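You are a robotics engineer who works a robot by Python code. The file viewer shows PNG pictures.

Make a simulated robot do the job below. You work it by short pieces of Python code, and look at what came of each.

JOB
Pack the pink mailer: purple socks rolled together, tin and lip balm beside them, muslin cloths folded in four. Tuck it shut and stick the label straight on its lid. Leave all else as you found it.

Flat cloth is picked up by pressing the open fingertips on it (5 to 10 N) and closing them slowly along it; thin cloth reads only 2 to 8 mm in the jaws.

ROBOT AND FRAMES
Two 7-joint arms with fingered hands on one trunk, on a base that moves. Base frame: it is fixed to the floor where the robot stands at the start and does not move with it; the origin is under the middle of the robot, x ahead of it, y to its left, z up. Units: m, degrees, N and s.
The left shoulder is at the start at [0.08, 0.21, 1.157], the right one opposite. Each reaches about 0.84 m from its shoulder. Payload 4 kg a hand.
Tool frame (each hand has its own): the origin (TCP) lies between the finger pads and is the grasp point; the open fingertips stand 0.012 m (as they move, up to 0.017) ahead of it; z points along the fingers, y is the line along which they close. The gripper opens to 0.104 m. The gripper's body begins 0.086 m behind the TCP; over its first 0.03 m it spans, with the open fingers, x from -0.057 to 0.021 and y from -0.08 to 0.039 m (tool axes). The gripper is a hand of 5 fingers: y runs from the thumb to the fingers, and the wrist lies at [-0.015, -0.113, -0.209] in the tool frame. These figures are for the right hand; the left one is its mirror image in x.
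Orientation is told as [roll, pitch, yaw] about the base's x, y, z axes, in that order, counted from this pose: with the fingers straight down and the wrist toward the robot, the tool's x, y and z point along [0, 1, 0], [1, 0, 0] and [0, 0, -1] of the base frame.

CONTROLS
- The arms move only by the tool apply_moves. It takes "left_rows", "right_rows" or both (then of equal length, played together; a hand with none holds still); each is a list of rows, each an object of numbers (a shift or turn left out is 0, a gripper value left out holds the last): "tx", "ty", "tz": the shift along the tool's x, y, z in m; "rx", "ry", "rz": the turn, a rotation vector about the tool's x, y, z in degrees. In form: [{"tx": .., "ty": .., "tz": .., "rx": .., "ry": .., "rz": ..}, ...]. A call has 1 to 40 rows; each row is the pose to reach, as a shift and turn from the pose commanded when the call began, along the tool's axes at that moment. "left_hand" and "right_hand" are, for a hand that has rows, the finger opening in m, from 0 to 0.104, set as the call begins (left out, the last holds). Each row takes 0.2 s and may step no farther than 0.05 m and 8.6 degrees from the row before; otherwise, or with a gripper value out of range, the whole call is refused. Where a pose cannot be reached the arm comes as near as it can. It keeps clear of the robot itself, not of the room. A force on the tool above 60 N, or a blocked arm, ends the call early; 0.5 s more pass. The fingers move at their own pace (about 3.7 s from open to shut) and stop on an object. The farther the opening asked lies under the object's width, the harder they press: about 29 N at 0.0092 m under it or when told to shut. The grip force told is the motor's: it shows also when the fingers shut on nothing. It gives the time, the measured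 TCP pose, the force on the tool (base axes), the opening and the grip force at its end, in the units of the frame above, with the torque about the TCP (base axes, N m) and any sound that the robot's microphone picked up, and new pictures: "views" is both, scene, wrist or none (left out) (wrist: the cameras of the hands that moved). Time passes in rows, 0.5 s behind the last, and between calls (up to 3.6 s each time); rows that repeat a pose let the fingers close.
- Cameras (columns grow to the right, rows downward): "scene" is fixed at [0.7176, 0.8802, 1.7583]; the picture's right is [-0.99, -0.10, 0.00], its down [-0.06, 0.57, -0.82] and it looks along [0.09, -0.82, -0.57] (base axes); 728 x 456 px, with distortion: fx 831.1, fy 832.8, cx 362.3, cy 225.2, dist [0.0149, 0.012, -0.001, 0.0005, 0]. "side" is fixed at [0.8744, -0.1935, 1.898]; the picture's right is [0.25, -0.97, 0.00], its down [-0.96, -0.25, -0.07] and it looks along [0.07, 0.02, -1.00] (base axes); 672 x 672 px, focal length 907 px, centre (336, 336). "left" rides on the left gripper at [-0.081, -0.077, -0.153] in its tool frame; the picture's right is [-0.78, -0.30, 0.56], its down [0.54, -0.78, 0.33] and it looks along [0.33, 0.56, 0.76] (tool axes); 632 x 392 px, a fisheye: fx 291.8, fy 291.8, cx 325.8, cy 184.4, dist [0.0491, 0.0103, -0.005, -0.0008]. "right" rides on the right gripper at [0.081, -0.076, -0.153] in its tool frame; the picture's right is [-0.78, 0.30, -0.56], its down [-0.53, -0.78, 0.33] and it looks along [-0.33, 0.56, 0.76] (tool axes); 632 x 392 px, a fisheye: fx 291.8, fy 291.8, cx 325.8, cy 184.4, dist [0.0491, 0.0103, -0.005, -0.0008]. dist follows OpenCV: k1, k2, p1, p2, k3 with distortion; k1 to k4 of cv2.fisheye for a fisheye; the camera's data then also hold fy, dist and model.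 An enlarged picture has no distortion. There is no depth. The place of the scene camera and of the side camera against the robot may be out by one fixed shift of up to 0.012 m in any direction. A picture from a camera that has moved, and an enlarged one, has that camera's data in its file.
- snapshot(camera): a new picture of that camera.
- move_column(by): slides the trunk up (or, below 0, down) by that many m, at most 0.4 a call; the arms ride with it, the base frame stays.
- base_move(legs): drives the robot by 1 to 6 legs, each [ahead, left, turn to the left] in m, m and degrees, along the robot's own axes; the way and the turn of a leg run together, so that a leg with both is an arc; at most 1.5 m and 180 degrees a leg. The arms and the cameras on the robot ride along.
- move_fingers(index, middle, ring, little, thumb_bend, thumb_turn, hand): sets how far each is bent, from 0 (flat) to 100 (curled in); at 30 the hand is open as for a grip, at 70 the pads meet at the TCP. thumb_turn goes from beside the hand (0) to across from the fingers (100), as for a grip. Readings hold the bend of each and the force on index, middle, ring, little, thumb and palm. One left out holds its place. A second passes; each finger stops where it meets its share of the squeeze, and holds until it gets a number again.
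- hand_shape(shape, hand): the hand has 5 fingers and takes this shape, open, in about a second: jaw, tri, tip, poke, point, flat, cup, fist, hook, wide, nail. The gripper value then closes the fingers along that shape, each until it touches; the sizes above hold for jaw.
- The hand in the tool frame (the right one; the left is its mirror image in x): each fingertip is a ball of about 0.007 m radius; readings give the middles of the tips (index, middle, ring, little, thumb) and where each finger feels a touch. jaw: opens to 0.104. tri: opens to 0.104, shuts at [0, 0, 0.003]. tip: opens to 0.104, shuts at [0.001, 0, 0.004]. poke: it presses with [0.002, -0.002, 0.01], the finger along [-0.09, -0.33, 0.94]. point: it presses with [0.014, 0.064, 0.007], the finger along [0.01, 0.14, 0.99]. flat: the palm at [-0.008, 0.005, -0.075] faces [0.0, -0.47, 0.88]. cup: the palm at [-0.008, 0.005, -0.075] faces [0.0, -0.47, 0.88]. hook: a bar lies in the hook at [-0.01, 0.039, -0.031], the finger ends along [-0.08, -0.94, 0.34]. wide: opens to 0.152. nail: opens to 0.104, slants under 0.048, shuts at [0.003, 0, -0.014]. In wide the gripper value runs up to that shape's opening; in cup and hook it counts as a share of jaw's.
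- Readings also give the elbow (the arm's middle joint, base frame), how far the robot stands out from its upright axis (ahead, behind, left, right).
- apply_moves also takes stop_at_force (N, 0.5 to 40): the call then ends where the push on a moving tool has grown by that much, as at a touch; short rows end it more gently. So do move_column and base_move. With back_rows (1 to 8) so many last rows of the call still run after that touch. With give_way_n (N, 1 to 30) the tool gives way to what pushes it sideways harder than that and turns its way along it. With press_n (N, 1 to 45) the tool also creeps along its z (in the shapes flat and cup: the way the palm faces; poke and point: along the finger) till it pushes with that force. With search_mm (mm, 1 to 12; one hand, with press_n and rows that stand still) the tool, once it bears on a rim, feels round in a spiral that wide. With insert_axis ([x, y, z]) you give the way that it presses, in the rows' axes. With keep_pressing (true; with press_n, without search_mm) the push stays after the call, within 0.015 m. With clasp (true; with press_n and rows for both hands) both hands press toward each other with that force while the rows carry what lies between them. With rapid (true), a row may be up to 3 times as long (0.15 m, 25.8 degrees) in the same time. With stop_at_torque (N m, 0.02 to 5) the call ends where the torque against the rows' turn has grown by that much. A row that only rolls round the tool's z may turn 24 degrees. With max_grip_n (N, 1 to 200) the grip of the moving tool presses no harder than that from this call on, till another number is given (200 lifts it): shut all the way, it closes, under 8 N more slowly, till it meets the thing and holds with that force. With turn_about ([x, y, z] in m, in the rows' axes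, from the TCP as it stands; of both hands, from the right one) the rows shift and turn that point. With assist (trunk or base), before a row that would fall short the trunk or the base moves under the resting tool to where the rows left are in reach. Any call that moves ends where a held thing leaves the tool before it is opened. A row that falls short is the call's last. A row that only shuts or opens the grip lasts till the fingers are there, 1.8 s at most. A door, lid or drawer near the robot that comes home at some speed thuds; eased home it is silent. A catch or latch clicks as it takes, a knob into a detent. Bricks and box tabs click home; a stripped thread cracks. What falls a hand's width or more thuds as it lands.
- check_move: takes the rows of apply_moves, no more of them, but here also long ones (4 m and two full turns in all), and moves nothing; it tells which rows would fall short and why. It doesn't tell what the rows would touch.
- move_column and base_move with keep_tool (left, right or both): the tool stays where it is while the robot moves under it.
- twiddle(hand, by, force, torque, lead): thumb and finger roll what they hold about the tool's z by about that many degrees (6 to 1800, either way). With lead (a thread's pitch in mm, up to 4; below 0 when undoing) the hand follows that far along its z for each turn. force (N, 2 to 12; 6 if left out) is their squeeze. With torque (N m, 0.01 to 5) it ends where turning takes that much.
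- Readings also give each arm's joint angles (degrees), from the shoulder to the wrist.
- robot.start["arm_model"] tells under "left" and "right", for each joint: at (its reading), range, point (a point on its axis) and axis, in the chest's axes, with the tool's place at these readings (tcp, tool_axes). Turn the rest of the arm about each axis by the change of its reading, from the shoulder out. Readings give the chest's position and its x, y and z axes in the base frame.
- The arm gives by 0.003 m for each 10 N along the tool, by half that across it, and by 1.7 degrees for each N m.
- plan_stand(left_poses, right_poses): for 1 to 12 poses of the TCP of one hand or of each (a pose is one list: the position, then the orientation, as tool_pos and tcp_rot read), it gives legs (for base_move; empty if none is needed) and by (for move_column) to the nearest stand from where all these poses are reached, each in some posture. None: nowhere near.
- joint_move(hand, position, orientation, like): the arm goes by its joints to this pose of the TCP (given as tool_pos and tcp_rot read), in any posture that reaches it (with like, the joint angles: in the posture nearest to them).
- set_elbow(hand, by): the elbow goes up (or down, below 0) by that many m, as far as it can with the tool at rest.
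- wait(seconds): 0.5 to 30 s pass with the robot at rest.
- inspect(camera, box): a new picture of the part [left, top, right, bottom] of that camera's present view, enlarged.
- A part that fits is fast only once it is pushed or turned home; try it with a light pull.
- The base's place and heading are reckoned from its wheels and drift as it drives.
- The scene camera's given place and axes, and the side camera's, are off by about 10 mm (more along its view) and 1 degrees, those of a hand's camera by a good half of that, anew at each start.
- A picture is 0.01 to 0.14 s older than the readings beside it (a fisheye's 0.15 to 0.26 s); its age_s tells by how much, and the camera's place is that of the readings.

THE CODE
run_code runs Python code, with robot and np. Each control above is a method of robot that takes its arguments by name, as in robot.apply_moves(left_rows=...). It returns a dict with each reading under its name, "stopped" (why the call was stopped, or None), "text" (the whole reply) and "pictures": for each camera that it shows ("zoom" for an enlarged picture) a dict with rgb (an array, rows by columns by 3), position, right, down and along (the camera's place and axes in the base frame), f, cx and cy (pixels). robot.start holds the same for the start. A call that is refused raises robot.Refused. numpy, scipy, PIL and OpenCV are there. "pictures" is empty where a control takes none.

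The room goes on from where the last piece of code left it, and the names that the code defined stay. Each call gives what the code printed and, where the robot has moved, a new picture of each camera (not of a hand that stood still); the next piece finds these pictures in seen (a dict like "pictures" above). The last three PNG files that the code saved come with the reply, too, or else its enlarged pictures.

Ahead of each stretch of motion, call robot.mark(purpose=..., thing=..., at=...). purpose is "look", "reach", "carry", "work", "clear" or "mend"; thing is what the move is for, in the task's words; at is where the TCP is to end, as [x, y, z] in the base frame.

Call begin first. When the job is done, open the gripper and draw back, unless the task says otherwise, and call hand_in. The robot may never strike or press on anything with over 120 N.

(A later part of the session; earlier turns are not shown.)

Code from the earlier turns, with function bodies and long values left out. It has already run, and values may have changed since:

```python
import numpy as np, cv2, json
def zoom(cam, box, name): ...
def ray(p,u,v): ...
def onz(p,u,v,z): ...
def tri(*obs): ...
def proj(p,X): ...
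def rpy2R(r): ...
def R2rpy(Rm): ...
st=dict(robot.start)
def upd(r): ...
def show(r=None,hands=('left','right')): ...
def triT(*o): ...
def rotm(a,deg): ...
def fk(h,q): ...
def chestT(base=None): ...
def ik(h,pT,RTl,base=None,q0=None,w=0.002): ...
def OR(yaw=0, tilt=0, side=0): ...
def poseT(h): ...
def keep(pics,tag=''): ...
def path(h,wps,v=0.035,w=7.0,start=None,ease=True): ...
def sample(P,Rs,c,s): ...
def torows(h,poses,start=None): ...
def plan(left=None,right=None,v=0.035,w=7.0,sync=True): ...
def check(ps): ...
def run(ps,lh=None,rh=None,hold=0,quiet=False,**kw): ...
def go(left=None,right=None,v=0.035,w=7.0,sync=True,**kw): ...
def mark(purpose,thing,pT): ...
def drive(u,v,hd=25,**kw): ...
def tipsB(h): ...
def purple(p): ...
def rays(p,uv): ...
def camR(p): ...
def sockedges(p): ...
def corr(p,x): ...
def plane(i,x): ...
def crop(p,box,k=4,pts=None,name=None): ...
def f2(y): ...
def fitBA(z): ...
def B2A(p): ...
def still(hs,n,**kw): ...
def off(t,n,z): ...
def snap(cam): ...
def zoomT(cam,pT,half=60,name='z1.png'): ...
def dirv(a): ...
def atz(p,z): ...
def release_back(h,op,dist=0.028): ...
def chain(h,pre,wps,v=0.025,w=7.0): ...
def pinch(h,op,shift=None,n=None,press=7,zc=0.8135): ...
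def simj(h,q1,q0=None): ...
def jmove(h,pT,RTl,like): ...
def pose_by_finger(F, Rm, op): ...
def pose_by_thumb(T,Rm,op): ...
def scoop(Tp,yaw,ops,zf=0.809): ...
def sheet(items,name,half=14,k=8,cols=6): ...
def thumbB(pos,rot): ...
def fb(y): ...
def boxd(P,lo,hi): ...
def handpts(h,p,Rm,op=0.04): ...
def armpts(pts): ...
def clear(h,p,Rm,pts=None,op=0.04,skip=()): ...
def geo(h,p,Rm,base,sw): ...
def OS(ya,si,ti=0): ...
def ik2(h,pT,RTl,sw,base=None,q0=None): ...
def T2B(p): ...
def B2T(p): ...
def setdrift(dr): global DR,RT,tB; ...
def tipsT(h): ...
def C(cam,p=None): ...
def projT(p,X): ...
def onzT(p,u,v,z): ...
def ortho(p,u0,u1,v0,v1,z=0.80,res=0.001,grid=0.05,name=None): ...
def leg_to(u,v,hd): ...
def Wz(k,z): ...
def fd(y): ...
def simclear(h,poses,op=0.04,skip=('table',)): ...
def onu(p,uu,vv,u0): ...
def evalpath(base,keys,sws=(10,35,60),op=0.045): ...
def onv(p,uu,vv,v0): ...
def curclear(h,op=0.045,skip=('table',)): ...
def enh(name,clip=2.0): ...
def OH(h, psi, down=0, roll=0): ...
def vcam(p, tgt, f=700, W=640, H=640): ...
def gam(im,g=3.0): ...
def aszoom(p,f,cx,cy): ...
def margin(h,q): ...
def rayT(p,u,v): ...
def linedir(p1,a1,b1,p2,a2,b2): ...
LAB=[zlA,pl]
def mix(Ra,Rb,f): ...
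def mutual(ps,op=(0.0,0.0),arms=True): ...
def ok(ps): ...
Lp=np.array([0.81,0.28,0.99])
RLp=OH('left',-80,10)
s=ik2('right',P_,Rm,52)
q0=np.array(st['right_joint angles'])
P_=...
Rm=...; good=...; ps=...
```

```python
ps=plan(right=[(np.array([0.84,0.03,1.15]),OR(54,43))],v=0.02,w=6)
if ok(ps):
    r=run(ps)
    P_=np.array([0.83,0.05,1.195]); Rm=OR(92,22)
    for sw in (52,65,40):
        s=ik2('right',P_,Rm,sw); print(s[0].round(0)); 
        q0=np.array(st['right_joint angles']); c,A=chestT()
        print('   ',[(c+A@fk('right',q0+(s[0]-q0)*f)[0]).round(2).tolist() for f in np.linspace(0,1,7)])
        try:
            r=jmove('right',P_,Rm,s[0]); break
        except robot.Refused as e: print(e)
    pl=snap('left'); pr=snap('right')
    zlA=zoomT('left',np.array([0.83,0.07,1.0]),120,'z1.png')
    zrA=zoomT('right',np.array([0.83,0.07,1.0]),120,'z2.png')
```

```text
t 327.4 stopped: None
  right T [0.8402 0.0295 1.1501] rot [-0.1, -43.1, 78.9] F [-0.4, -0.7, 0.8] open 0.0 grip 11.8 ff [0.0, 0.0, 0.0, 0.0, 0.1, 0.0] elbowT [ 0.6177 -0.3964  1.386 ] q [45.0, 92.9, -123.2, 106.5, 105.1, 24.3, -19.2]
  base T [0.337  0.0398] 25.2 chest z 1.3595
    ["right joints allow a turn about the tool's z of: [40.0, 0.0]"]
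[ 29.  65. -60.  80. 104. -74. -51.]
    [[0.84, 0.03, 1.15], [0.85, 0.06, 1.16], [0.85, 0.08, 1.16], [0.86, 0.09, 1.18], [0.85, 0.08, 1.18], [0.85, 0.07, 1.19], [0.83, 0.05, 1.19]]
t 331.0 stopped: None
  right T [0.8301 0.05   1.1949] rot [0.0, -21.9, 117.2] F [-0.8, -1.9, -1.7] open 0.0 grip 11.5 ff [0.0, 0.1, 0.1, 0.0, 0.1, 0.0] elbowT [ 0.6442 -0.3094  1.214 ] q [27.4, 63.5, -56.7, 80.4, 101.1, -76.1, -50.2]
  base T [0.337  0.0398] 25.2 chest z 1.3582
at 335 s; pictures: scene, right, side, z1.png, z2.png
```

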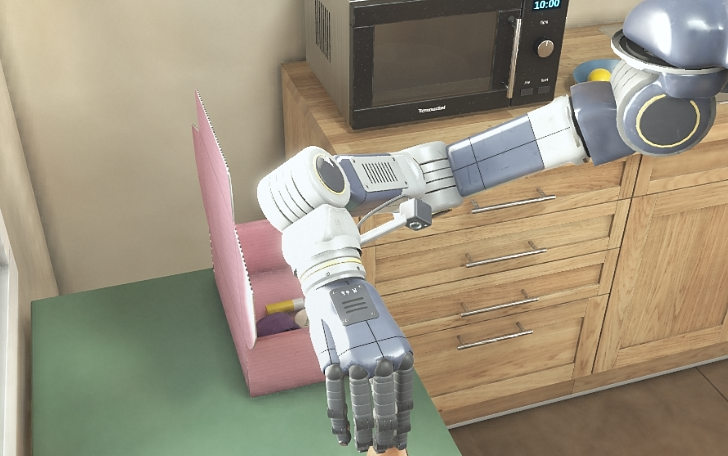

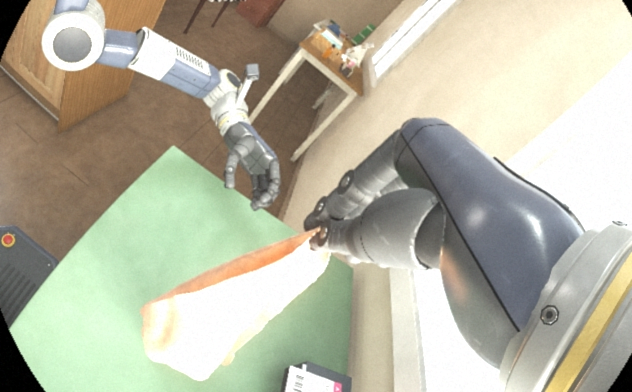

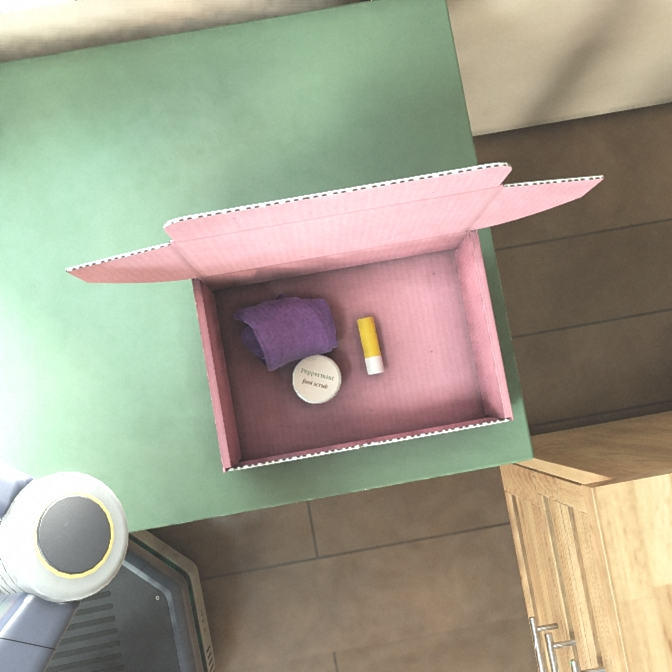

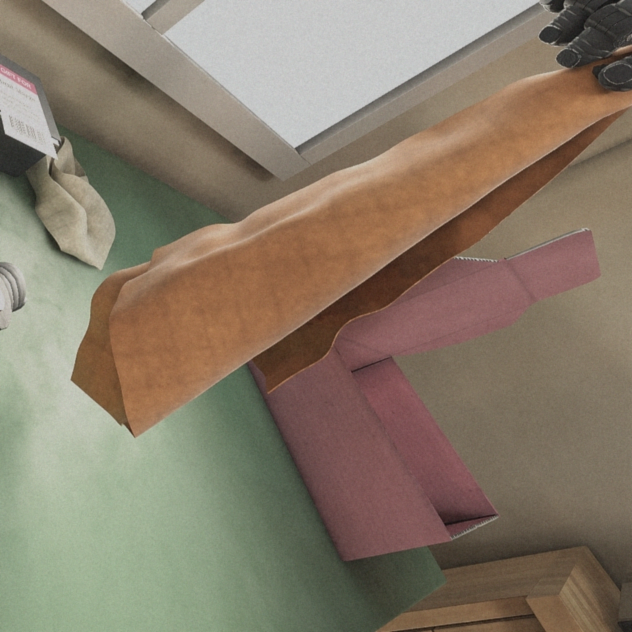

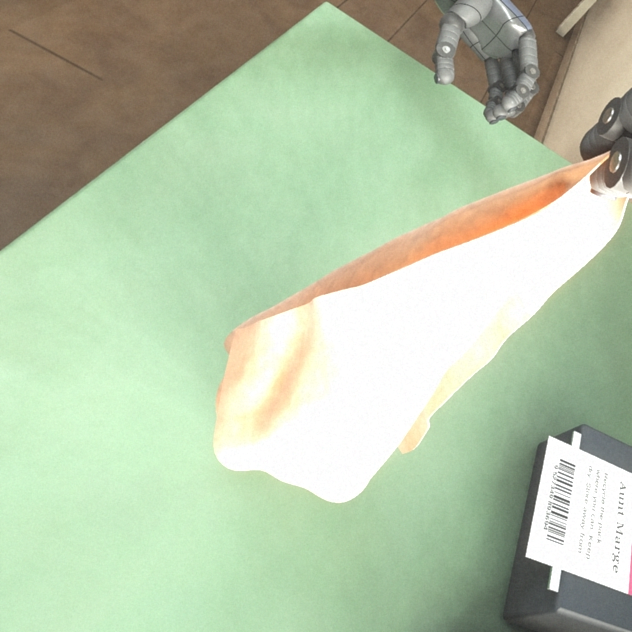

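```python
X1,e=triT((zlA,269,392),(zrA,234,332)); print(X1,e,np.linalg.norm(X1-poseT('right')[0]))
print('edge up',linedir(zlA,(269,392),(335,340),zrA,(234,332),(312,299)))
print('edge in',linedir(zlA,(269,392),(253,361),zrA,(234,332),(220,395)))
zl2=zoomT('left',X1,55,'z1.png'); zr2=zoomT('right',X1,45,'z2.png')
print(projT(zl2,X1),projT(zr2,X1))
print('cabinet',onzT(pr,62,128,0),onzT(pr,2,65,0),onzT(pr,128,90,0), 'table2',onzT(pr,293,162,0),onzT(pr,240,128,0))
LAB+= [zrA]
```

```text
[0.7605 0.042  0.9742] [0.0018, 0.0018] 0.2315965287734502
edge up (array([ 0.2514, -0.0301,  0.9674]), np.float64(0.78))
edge in (array([ 0.4316, -0.849 , -0.3047]), np.float64(1.0))
[[264.7175 267.9094]] [[367.5921 276.1129]]
cabinet [-0.1329  0.9364  0.    ] [-0.8023  0.988   0.    ] [-0.1274  1.5502  0.    ] table2 [1.2217 2.0876 0.    ] [0.6783 2.0217 0.    ]
at 335 s; pictures: z1.png, z2.png
```

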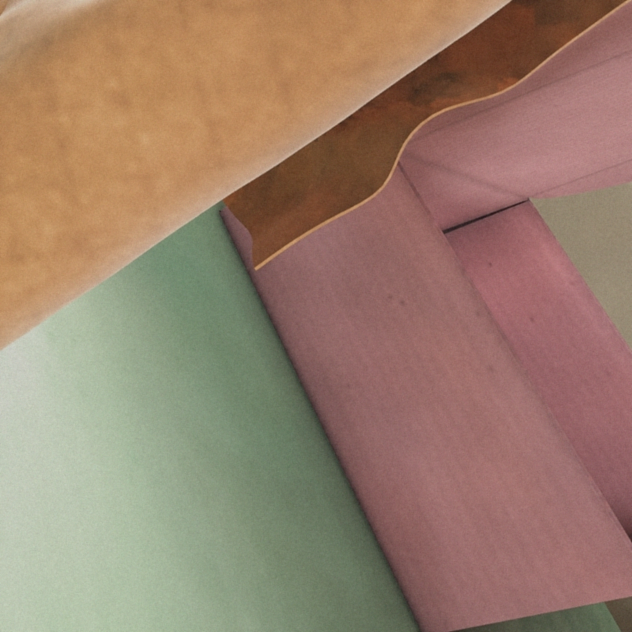

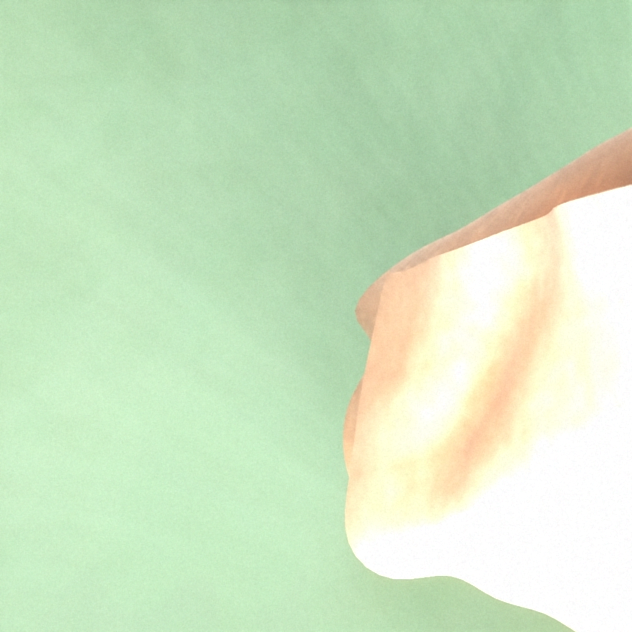

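```python
X1,e=triT((zl2,255,269),(zr2,382,276)); print(X1,e)
print('tube edge',triT((zlA,135,437),(zr2,356,312)))
e_up=np.array([0.251,-0.03,0.967]); e_in=np.array([0.43,-0.85,-0.30])
Gp=X1+0.019*e_in+0.02*e_up; print(Gp)
def simq(h,poses,q=None,step=3):
    q=np.array(st[h+'_joint angles'] if q is None else q); out=[]
    for p,Rm in poses: 
        q,e,er,pts=ik(h,p,Rm,q0=q); out.append(q.round(0).astype(int).tolist())
    return out[::step]+[out[-1]]
for psi,dn in [(-70,5),(-78,10),(-62,5)]:
    Rg=OH('left',psi,dn)
    wps=[(Gp-0.14*dirv(-66),OH('left',(psi-80)/2,8)),(Gp-0.05*dirv(-63),Rg),(Gp,Rg)]
    ps=plan(left=wps,v=0.02,w=6); 
    ps2=plan(left=wps+[(np.array([0.78,0.17,1.03]),OS(-50,-20,35)),(np.array([0.80,0.25,1.12]),OR(-15,35))],v=0.025,w=7)
    print(psi,ok(ps),ok(ps2),len(ps2['left']),simq('left',ps2['left']))
```

```text
[0.762  0.0436 0.9721] [0.0012, 0.0012]
tube edge (array([0.7612, 0.0636, 0.8891]), [0.0034, 0.0034])
[0.7752 0.0269 0.9858]
-70 True True 30 [[31, 7, 12, 70, 82, -83, -18], [29, -8, 8, 83, 88, -75, -19], [28, -22, 1, 91, 92, -66, -25], [30, -24, -16, 90, 99, -48, -31], [32, -20, -31, 86, 103, -36, -36], [30, -14, -21, 90, 90, -50, -37], [31, -8, -15, 93, 81, -64, -43], [33, -1, -11, 95, 75, -77, -52], [35, 0, -10, 105, 67, -78, -54], [35, -6, -10, 121, 52, -67, -45], [35, -8, -12, 126, 41, -60, -39]]
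-78 True True 29 [[31, 7, 12, 70, 82, -83, -18], [28, -6, 8, 82, 87, -77, -19], [27, -19, 2, 90, 91, -70, -23], [25, -19, -12, 91, 90, -53, -23], [22, -14, -23, 88, 91, -40, -23], [24, -10, -15, 91, 82, -55, -32], [26, -4, -9, 94, 77, -69, -42], [29, 2, -6, 96, 73, -81, -55], [31, -2, -5, 111, 63, -75, -51], [30, -7, -7, 125, 45, -62, -41], [30, -7, -8, 126, 41, -60, -38]]
-62 True True 30 [[31, 7, 12, 71, 82, -83, -18], [29, -10, 7, 85, 89, -72, -20], [30, -25, -2, 93, 94, -61, -27], [37, -30, -22, 91, 103, -42, -39], [42, -26, -36, 87, 105, -34, -45], [37, -19, -25, 91, 91, -47, -43], [36, -11, -19, 94, 82, -62, -46], [37, -2, -16, 95, 75, -76, -52], [39, 0, -14, 105, 67, -79, -54], [40, -6, -14, 121, 52, -67, -46], [39, -8, -16, 126, 41, -60, -40]]
at 335 s; pictures: scene, side
```

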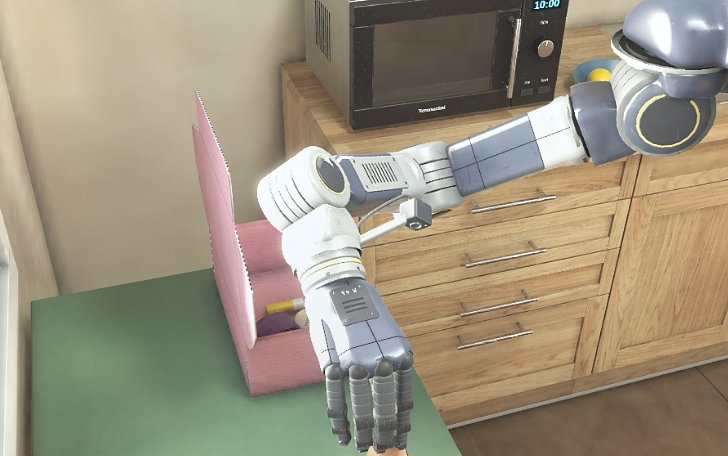

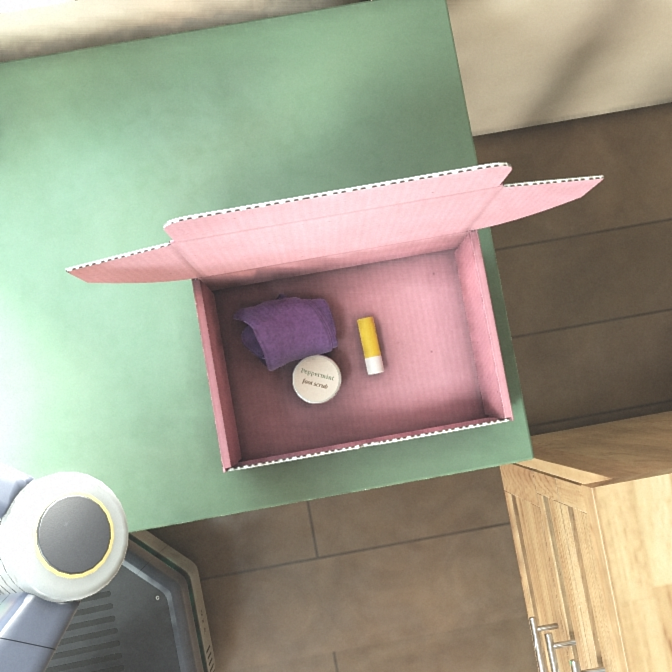

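```python
nrm=np.array([0.89,0.45,0])
Rg=OH('left',-60,3)
Gq=Gp-0.004*nrm
wps=[(Gq-0.14*dirv(-70)-0.01*nrm,OH('left',-70,8)),(Gq-0.05*dirv(-63)-0.007*nrm,Rg),(Gq,Rg)]
ps=plan(left=wps,v=0.02,w=6)
if ok(ps):
    mark('reach','orange muslin cloth corner',Gq)
    r=run(ps,lh=0.028)
    zl2=zoomT('left',Gq,60,'z1.png'); zr2=zoomT('right',Gq,50,'z2.png')
```

```text
t 339.0 stopped: None
  left T [0.7709 0.0245 0.9852] rot [-86.9, 0.1, 55.0] F [-6.6, 0.0, -0.7] open 0.0279 grip 0.0 ff [0.0, 0.1, 0.0, 0.0, 0.0, 0.0] elbowT [0.2891 0.1624 1.1   ] q [37.8, -27.4, -36.5, 84.9, 121.3, -30.5, -55.9]
  base T [0.337  0.0398] 25.2 chest z 1.3585
    ["left joints allow a turn about the tool's z of: [0.0, -10.0]"]
at 341 s; pictures: scene, left, side, z1.png, z2.png
```

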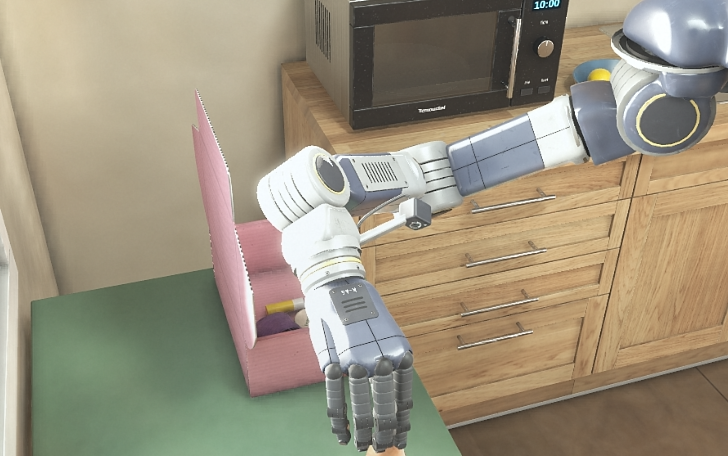

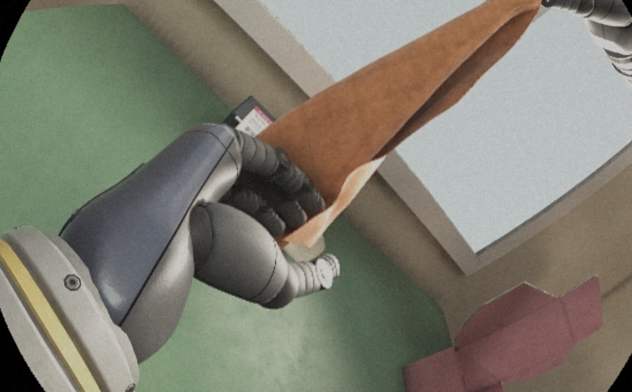

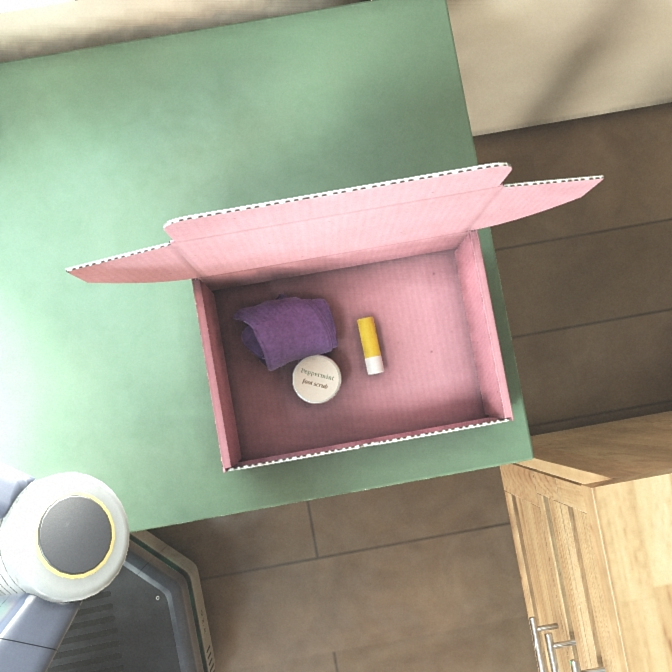

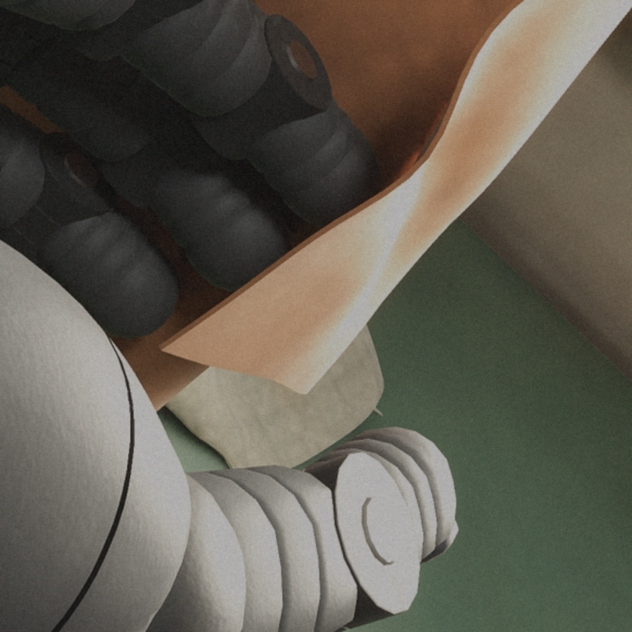

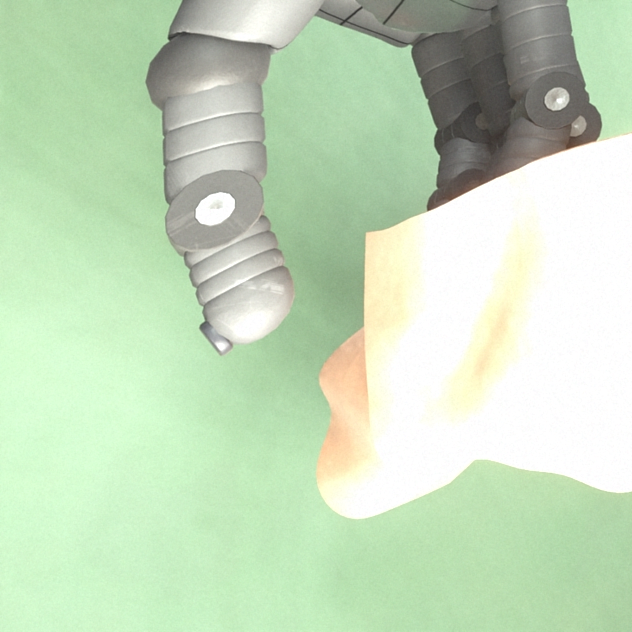

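```python
X1,e=triT((zl2,160,349),(zr2,367,233)); pL,RL=poseT('left'); loc=RL.T@(X1-pL); print(X1,e,'corner in tool',loc)
want=np.array([0.019,loc[1],-0.017]); d=RL@(loc-want); print(d)
d=np.clip(d,-0.008,0.008)
r=run({'left':[(pL+d*0.5,RL),(pL+d,RL)]},hold=5,lh=0.0,max_grip_n=12)
print(st['left_fingertips'])
zl2=zoomT('left',Gq,60,'z1.png'); zr2=zoomT('right',Gq,50,'z2.png')
```

```text
[0.7658 0.0367 0.9685] [0.0002, 0.0002] corner in tool [ 0.0174  0.0017 -0.0122]
[ 0.0024 -0.0043  0.0014]
t 342.5 stopped: None
  left T [0.7735 0.0201 0.9868] rot [-86.9, 0.1, 55.0] F [-6.4, -1.1, -0.9] open 0.0 grip 12.2 ff [0.1, 0.1, 0.1, 0.0, 0.1, 0.0] elbowT [0.291  0.1615 1.099 ] q [38.6, -27.3, -38.0, 84.7, 121.5, -29.7, -56.4]
  base T [0.337  0.0398] 25.2 chest z 1.3584
    ["left joints allow a turn about the tool's z of: [0.0, -10.0]"]
[[-0.0075, 0.0015, 0.0039], [0.0117, 0.0013, 0.0048], [0.0284, 0.0002, 0.0], [0.0436, 0.0009, -0.0125], [0.0009, -0.0092, 0.0047]]
at 343 s; pictures: scene, left, side, z1.png, z2.png
```

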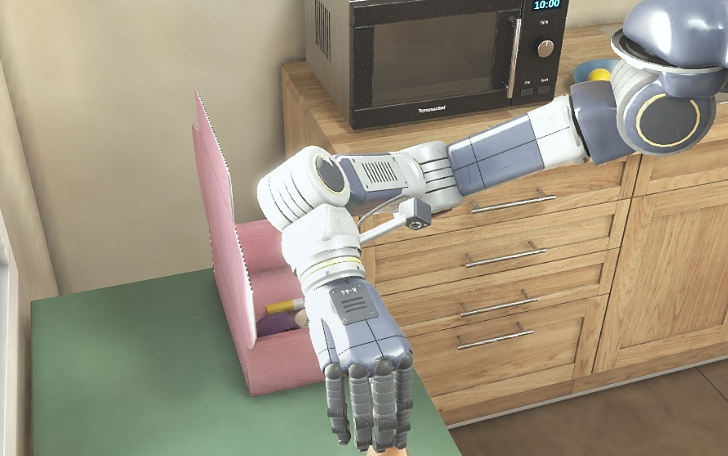

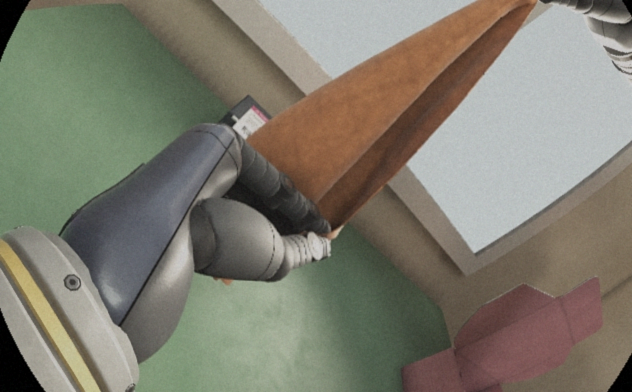

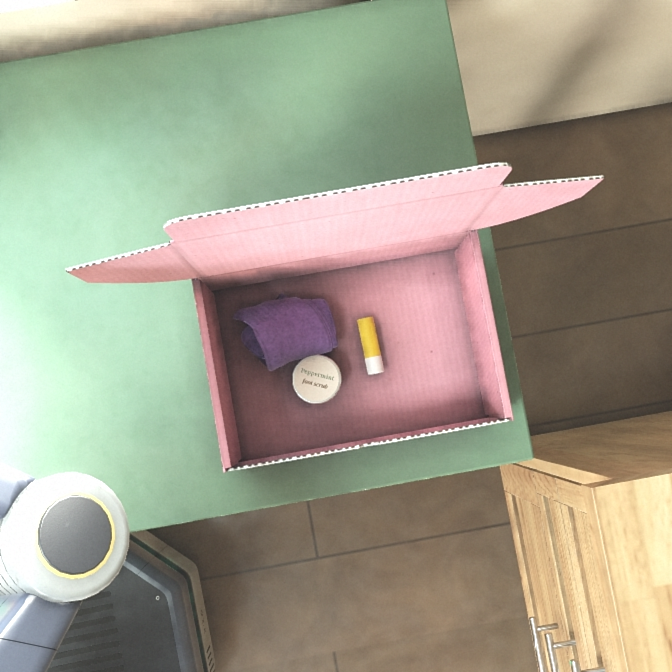

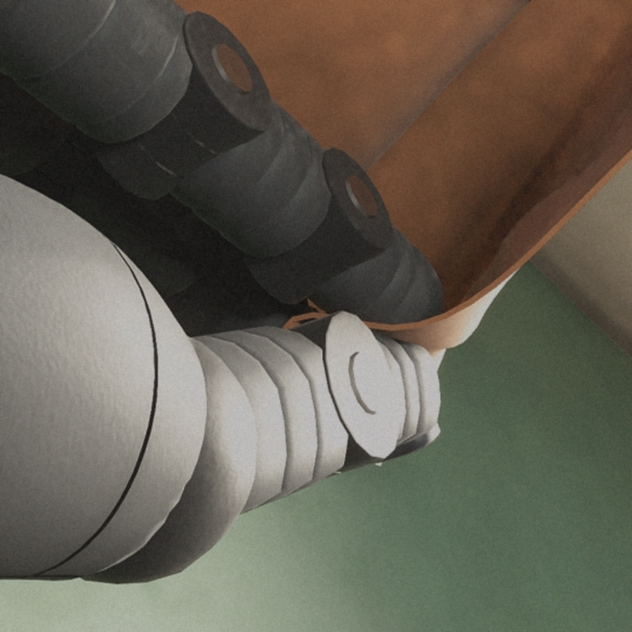

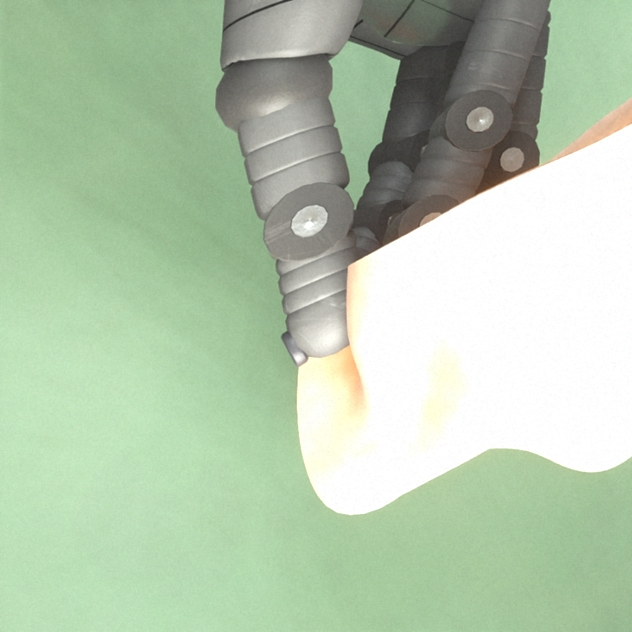

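```python
pR,RR=poseT('right'); pL,RL=poseT('left'); D0=np.linalg.norm(pR-pL); print(D0)
def slerpv(a,b,f):
    a=a/np.linalg.norm(a); b=b/np.linalg.norm(b); w=np.arccos(np.clip(a@b,-1,1))
    return a if w<1e-6 else (np.sin((1-f)*w)*a+np.sin(f*w)*b)/np.sin(w)
def ease(n): 
    w=np.r_[0.5,np.ones(n-2),0.5]; return np.cumsum(w)/w.sum()
Ce=np.array([0.80,0.04,1.10]); RLe=OR(-8,30,-12); RRe=OR(8,30,12); De=0.214
C0=(pR+pL)/2; L_,R_=[],[]
for f in ease(19):
    c_=C0+(Ce-C0)*f; d=slerpv(pL-pR,np.array([0,1.,0]),f)*(D0+(De-D0)*f-0.012*np.sin(np.pi*f))/2
    L_.append((c_+d,mix(RL,RLe,f))); R_.append((c_-d,mix(RR,RRe,f)))
ps={'left':L_,'right':R_}
print(ok(ps),min(mutual(ps)),simq('left',L_),simq('right',R_))
```

```text
0.21737851779787265
True (0.107, 14, 14) [[37, -27, -37, 86, 120, -29, -56], [27, -25, -27, 93, 104, -26, -47], [22, -24, -20, 101, 82, -27, -34], [23, -23, -18, 109, 62, -32, -25], [25, -20, -19, 115, 45, -38, -19], [25, -15, -22, 121, 30, -45, -14], [24, -10, -26, 125, 18, -52, -11], [24, -10, -26, 125, 18, -52, -11]] [[29, 63, -57, 81, 100, -75, -49], [38, 57, -58, 93, 93, -69, -38], [48, 49, -61, 103, 82, -64, -28], [56, 40, -65, 112, 67, -61, -18], [65, 26, -71, 119, 50, -60, -11], [75, 0, -74, 124, 31, -63, -19], [67, -22, -61, 125, 19, -56, -28], [67, -22, -61, 125, 19, -56, -28]]
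at 343 s; pictures: scene, side
```

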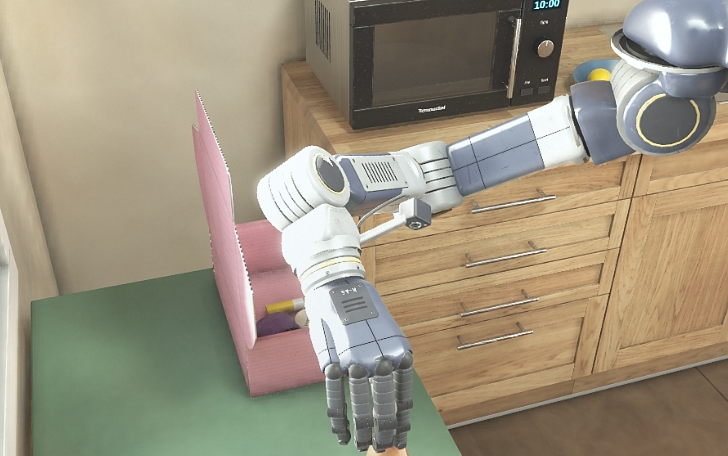

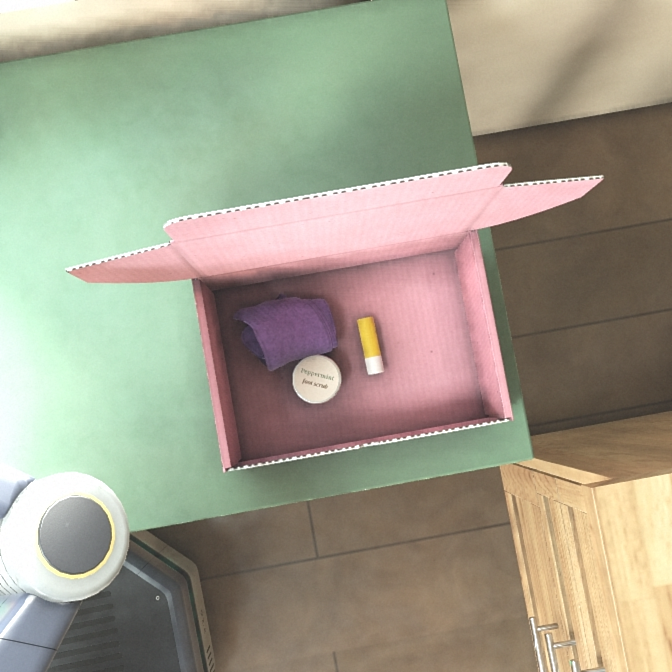

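```python
Ce=np.array([0.86,0.04,1.10]); RLe=OR(-8,20,-12); RRe=OR(8,20,12); De=0.214
C0=(pR+pL)/2; L_,R_=[],[]
for f in ease(19):
    c_=C0+(Ce-C0)*np.array([min(1,f*1.6),f,f]); d=slerpv(pL-pR,np.array([0,1.,0]),f)*(D0+(De-D0)*f-0.012*np.sin(np.pi*f))/2
    L_.append((c_+d,mix(RL,RLe,f))); R_.append((c_-d,mix(RR,RRe,f)))
ps={'left':L_,'right':R_}
print(min(mutual(ps)),simq('left',L_)[-1],simq('right',R_)[-1])
if ok(ps):
    mark('carry','orange muslin cloth',Ce)
    r=run(ps,hold=2)
    pl=snap('left'); pr=snap('right')
    zlA=zoomT('left',np.array([0.87,0.04,0.98]),160,'z1.png')
    zrA=zoomT('right',np.array([0.87,0.04,0.98]),160,'z2.png')
```

```text
(0.101, 14, 14) [23, 14, -30, 113, 16, -67, 6] [52, 26, -69, 113, 18, -63, 24]
t 347.7 stopped: None
  left T [0.859  0.1473 1.1008] rot [-11.9, -20.3, 17.2] F [-2.5, -1.6, -0.7] open 0.0 grip 12.5 ff [0.0, 0.0, 0.0, 0.0, 0.1, 0.0] elbowT [0.4597 0.2667 1.061 ] q [16.5, 12.5, -22.5, 114.0, 15.2, -67.5, 4.1]
  right T [ 0.86   -0.0661  1.1007] rot [11.9, -20.1, 33.1] F [-0.9, 0.4, 0.0] open 0.0 grip 11.9 ff [0.0, 0.0, 0.0, 0.0, 0.1, 0.0] elbowT [ 0.4827 -0.2887  1.088 ] q [52.4, 27.1, -70.6, 113.7, 17.5, -62.6, 25.6]
  base T [0.337  0.0398] 25.2 chest z 1.3581
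    ["left joints allow a turn about the tool's z of: [210.0, -220.0]", "right joints allow a turn about the tool's z of: [80.0, -210.0]"]
at 349 s; pictures: scene, right, left, side, z1.png, z2.png
```

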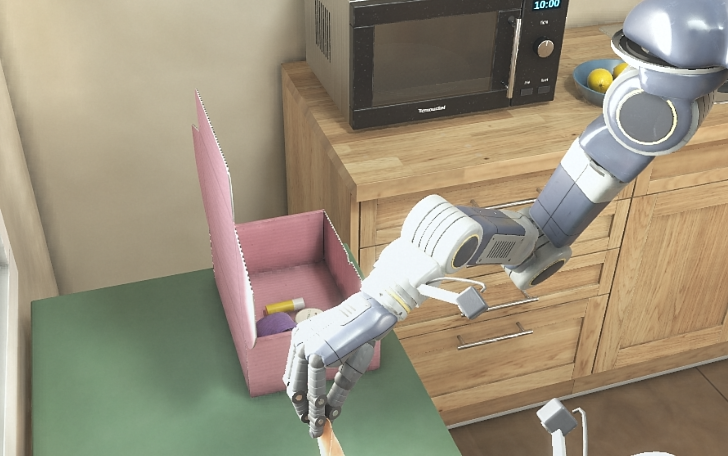

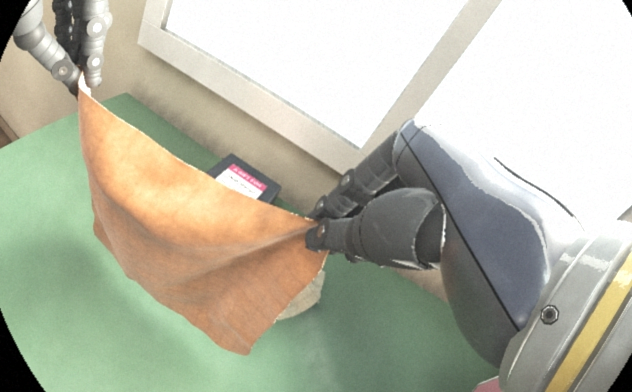

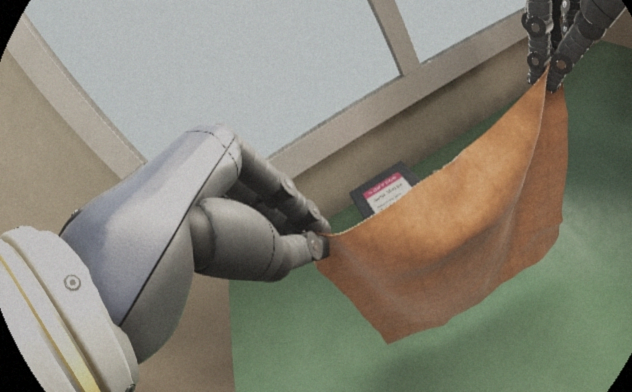

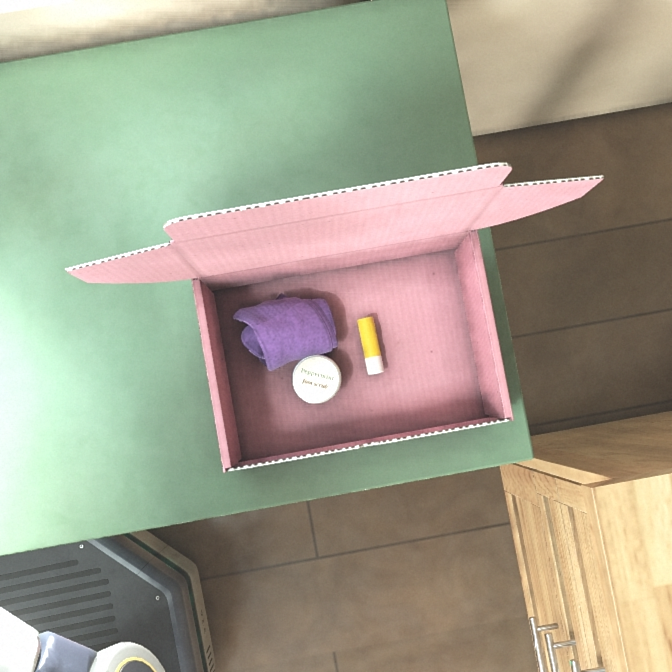

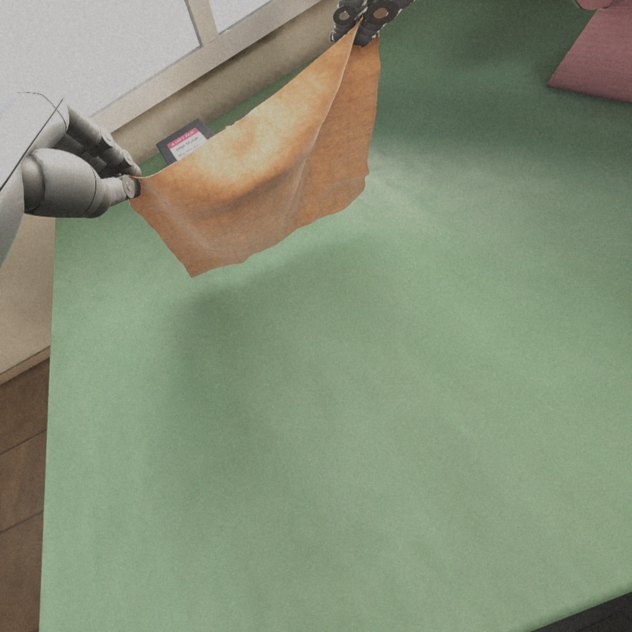

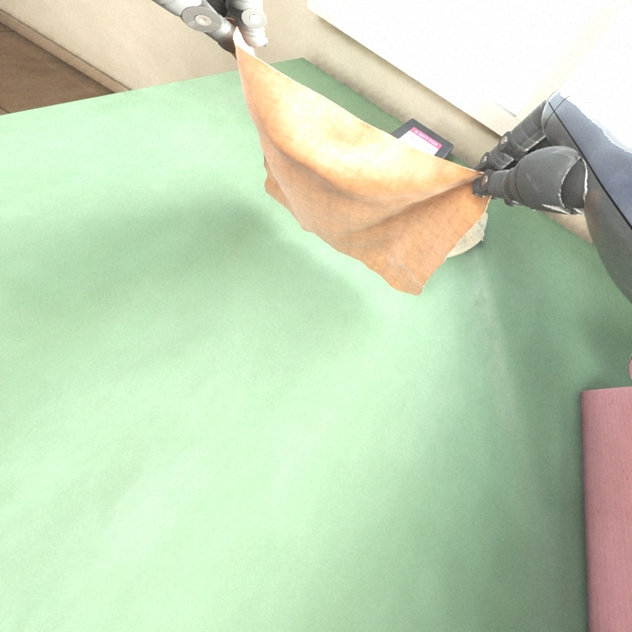

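```python
A_,e1=triT((zlA,192,277),(zrA,266,192)); B_,e2=triT((zlA,366,188),(zrA,419,295)); print(A_,e1,B_,e2,np.linalg.norm(A_-B_))
print('table left end',onzT(zlA,54,220,0.8),onzT(zlA,40,625,0.8),onzT(zrA,5,114,0.8),onzT(zrA,303,58,0.8),'front',onzT(zlA,545,625,0.8),onzT(zlA,628,594,0.8))
```

```text
[0.8832 0.1797 0.825 ] [0.0007, 0.0007] [ 0.8566 -0.0946  0.8552] [0.0007, 0.0007] 0.277210185520452
table left end [1.2004 0.4753 0.8   ] [0.6849 0.48   0.8   ] [0.8213 0.4743 0.8   ] [1.2156 0.4636 0.8   ] front [0.6069 0.0683 0.8   ] [0.6055 0.0141 0.8   ]
at 349 s; pictures: none, as the robot has not moved
```

```python
zl2=zoomT('left',np.array([0.865,-0.09,0.84]),35,'z1.png'); zr2=zoomT('right',np.array([0.865,-0.09,0.84]),45,'z2.png')
# top edge: intersect curves from both cameras
Lc=[(140,177),(160,171),(185,157),(210,140),(240,122),(270,100),(300,75),(325,50),(345,33),(357,22)]
Rc=np.array([(236,45),(250,53),(270,68),(300,85),(330,101),(360,118),(395,138),(430,152),(460,166),(480,172)],float)
tt=np.linspace(0,len(Rc)-1,200); Rs_=np.stack([np.interp(tt,np.arange(len(Rc)),Rc[:,k]) for k in(0,1)],1)
for a in Lc:
    best=min((triT((zlA,*a),(zrA,*b))+(b,) for b in Rs_[::4]),key=lambda x:sum(x[1]))
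    print(a,best[0],best[1],best[2].round(0))
```

```text
(140, 177) [-6.845  -1.3063  8.5264] [0.002, 0.002] [432. 153.]
(160, 171) [0.9853 0.1321 0.9597] [0.0, 0.0] [357. 116.]
(185, 157) [0.8396 0.1014 1.1057] [0.0, 0.0] [270.  68.]
(210, 140) [0.8256 0.0839 1.1209] [0.0, 0.0] [270.  68.]
(240, 122) [0.813  0.0686 1.1339] [0.0004, 0.0004] [270.  68.]
(270, 100) [0.8032 0.056  1.1451] [0.0, 0.0] [270.  68.]
(300, 75) [ 0.8475 -0.0007  1.1065] [0.0, 0.0] [407. 143.]
(325, 50) [ 0.8671 -0.042   1.0966] [0.0001, 0.0001] [459. 165.]
(345, 33) [ 0.8594 -0.0509  1.1071] [0.0001, 0.0001] [470. 169.]
(357, 22) [ 0.8555 -0.056   1.113 ] [0.0003, 0.0003] [477. 171.]
at 349 s; pictures: z1.png, z2.png
```

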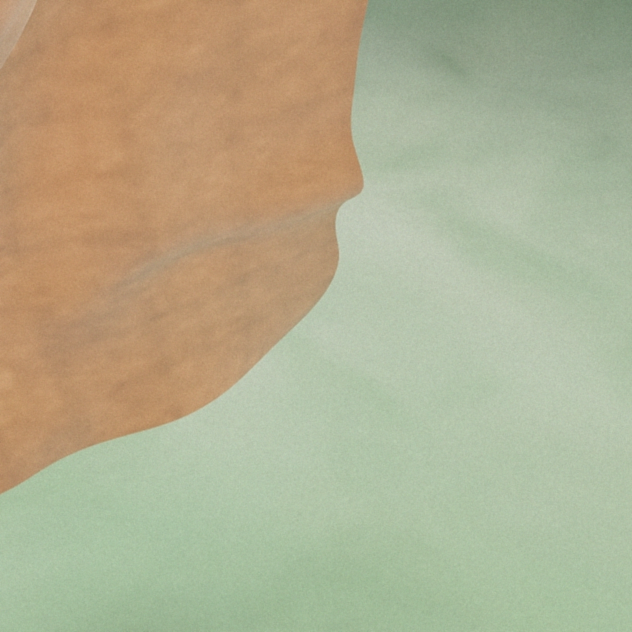

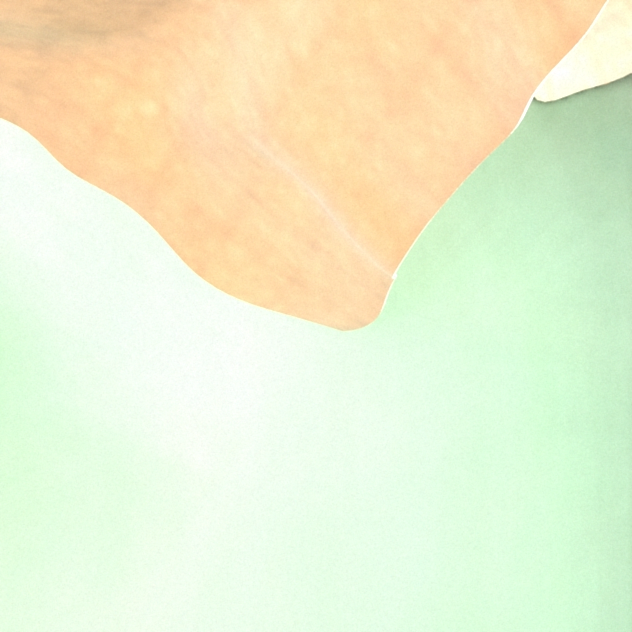

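```python
mark('carry','orange muslin cloth',np.array([0.56,0.365,1.10]))
r=drive(0.038,0.365)
pl=snap('left'); pr=snap('right')
cc=(poseT('left')[0]+poseT('right')[0])/2
zlA=zoomT('left',atz(cc,0.9),160,'z1.png')
zrA=zoomT('right',atz(cc,0.9),160,'z2.png')
```

```text
t 351.6 stopped: None
  left T [0.5583 0.4693 1.1   ] rot [-11.8, -20.2, 16.9] F [-2.2, -1.1, -0.9] open 0.0 grip 12.1 ff [0.0, 0.0, 0.0, 0.0, 0.1, 0.1] elbowT [0.1578 0.5931 1.061 ] q [16.5, 12.5, -22.5, 113.9, 15.3, -67.5, 4.1]
  right T [0.5581 0.2558 1.0992] rot [11.9, -20.0, 32.9] F [1.0, -0.5, 1.0] open 0.0 grip 11.9 ff [0.0, 0.1, 0.0, 0.0, 0.0, 0.0] elbowT [0.1781 0.0367 1.088 ] q [52.5, 27.1, -70.6, 113.5, 17.6, -62.5, 25.4]
  base T [0.0317 0.3643] 25.2 chest z 1.358
at 354 s; pictures: scene, right, left, side, z1.png, z2.png
```

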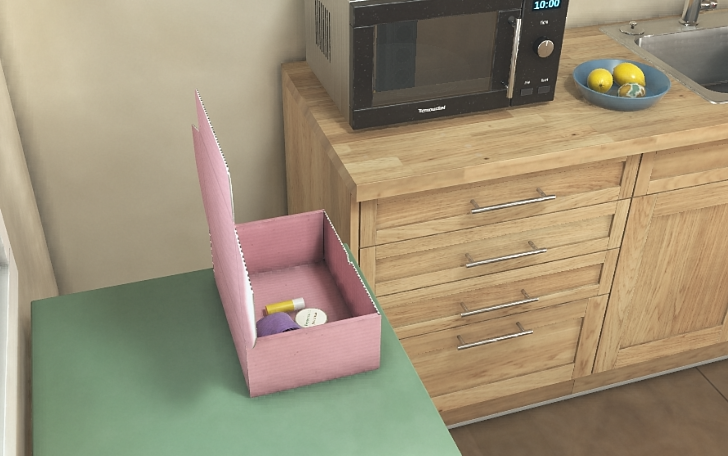

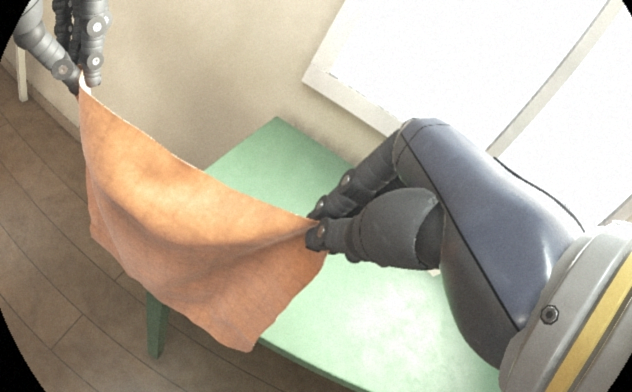

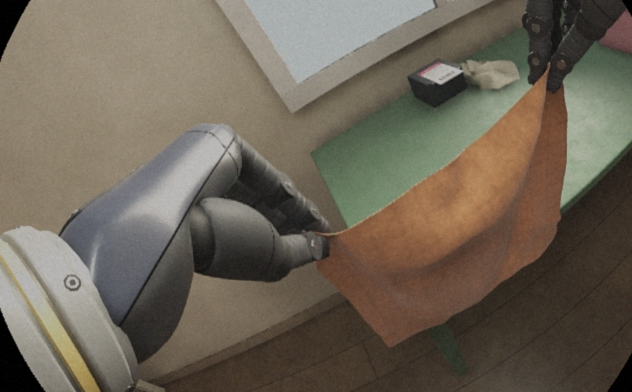

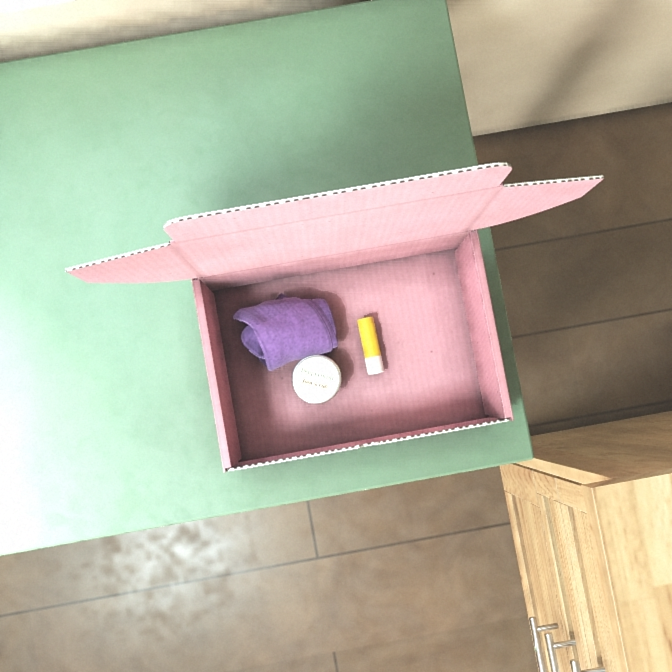

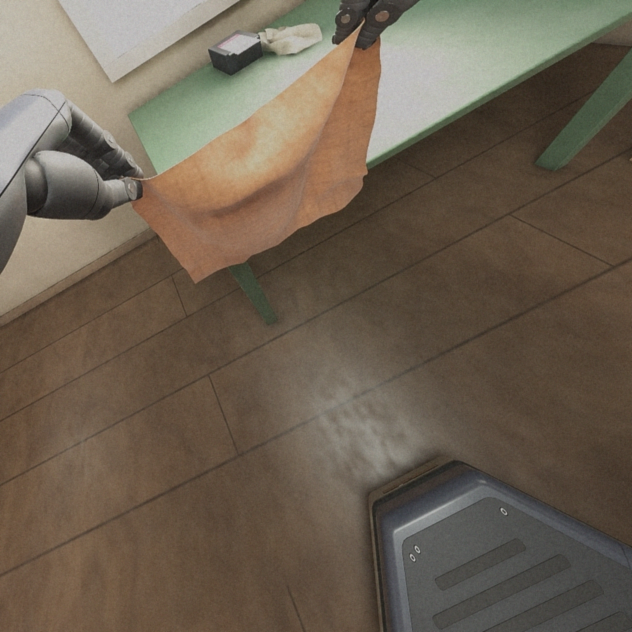

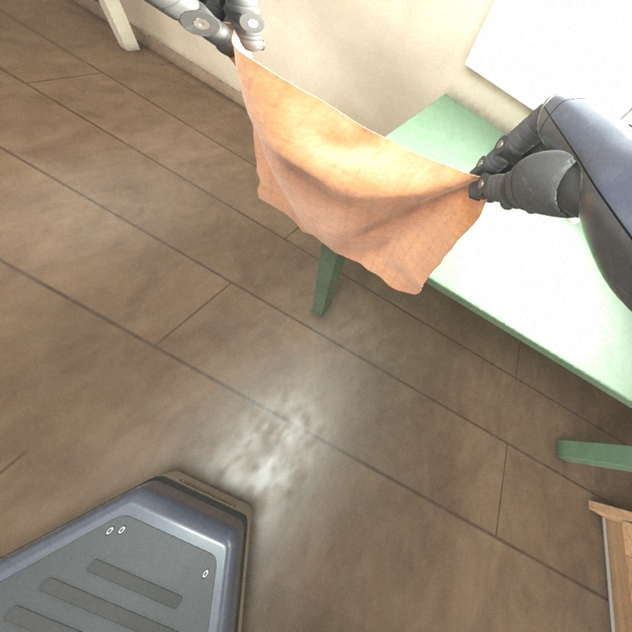

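```python
print('left end',onzT(zlA,128,115,0.8),onzT(zlA,157,174,0.8),onzT(zrA,446,95,0.8),onzT(zrA,386,136,0.8))
print('front',onzT(zlA,368,162,0.8),onzT(zlA,600,32,0.8),onzT(zrA,429,277,0.8),onzT(zrA,630,399,0.8))
r=upd(robot.move_column(by=-0.20)); show(r)
pl=snap('left'); pr=snap('right')
```

```text
left end [1.2012 0.4686 0.8   ] [0.8477 0.4782 0.8   ] [1.2073 0.459  0.8   ] [0.8491 0.4729 0.8   ]
front [0.6067 0.1542 0.8   ] [ 0.5951 -0.2383  0.8   ] [0.6097 0.2158 0.8   ] [ 0.6019 -0.2289  0.8   ]
t 356.6 stopped: None
  left T [0.5562 0.4714 0.9013] rot [-11.9, -20.4, 16.9] F [-1.6, -1.3, -0.5] open 0.0 grip 12.1 ff [0.1, 0.0, 0.0, 0.0, 0.0, 0.0] elbowT [0.1578 0.5931 0.862 ] q [16.6, 12.6, -22.6, 113.9, 15.3, -67.5, 4.1]
  right T [0.556  0.2575 0.9007] rot [11.9, -20.1, 32.9] F [1.8, -0.3, 1.2] open 0.0 grip 12.0 ff [0.0, 0.0, 0.0, 0.1, 0.1, 0.0] elbowT [0.1772 0.0371 0.888 ] q [52.5, 27.1, -70.5, 113.6, 17.6, -62.5, 25.4]
  base T [0.0315 0.3645] 25.2 chest z 1.1582
at 357 s; pictures: scene, right, left, side
```

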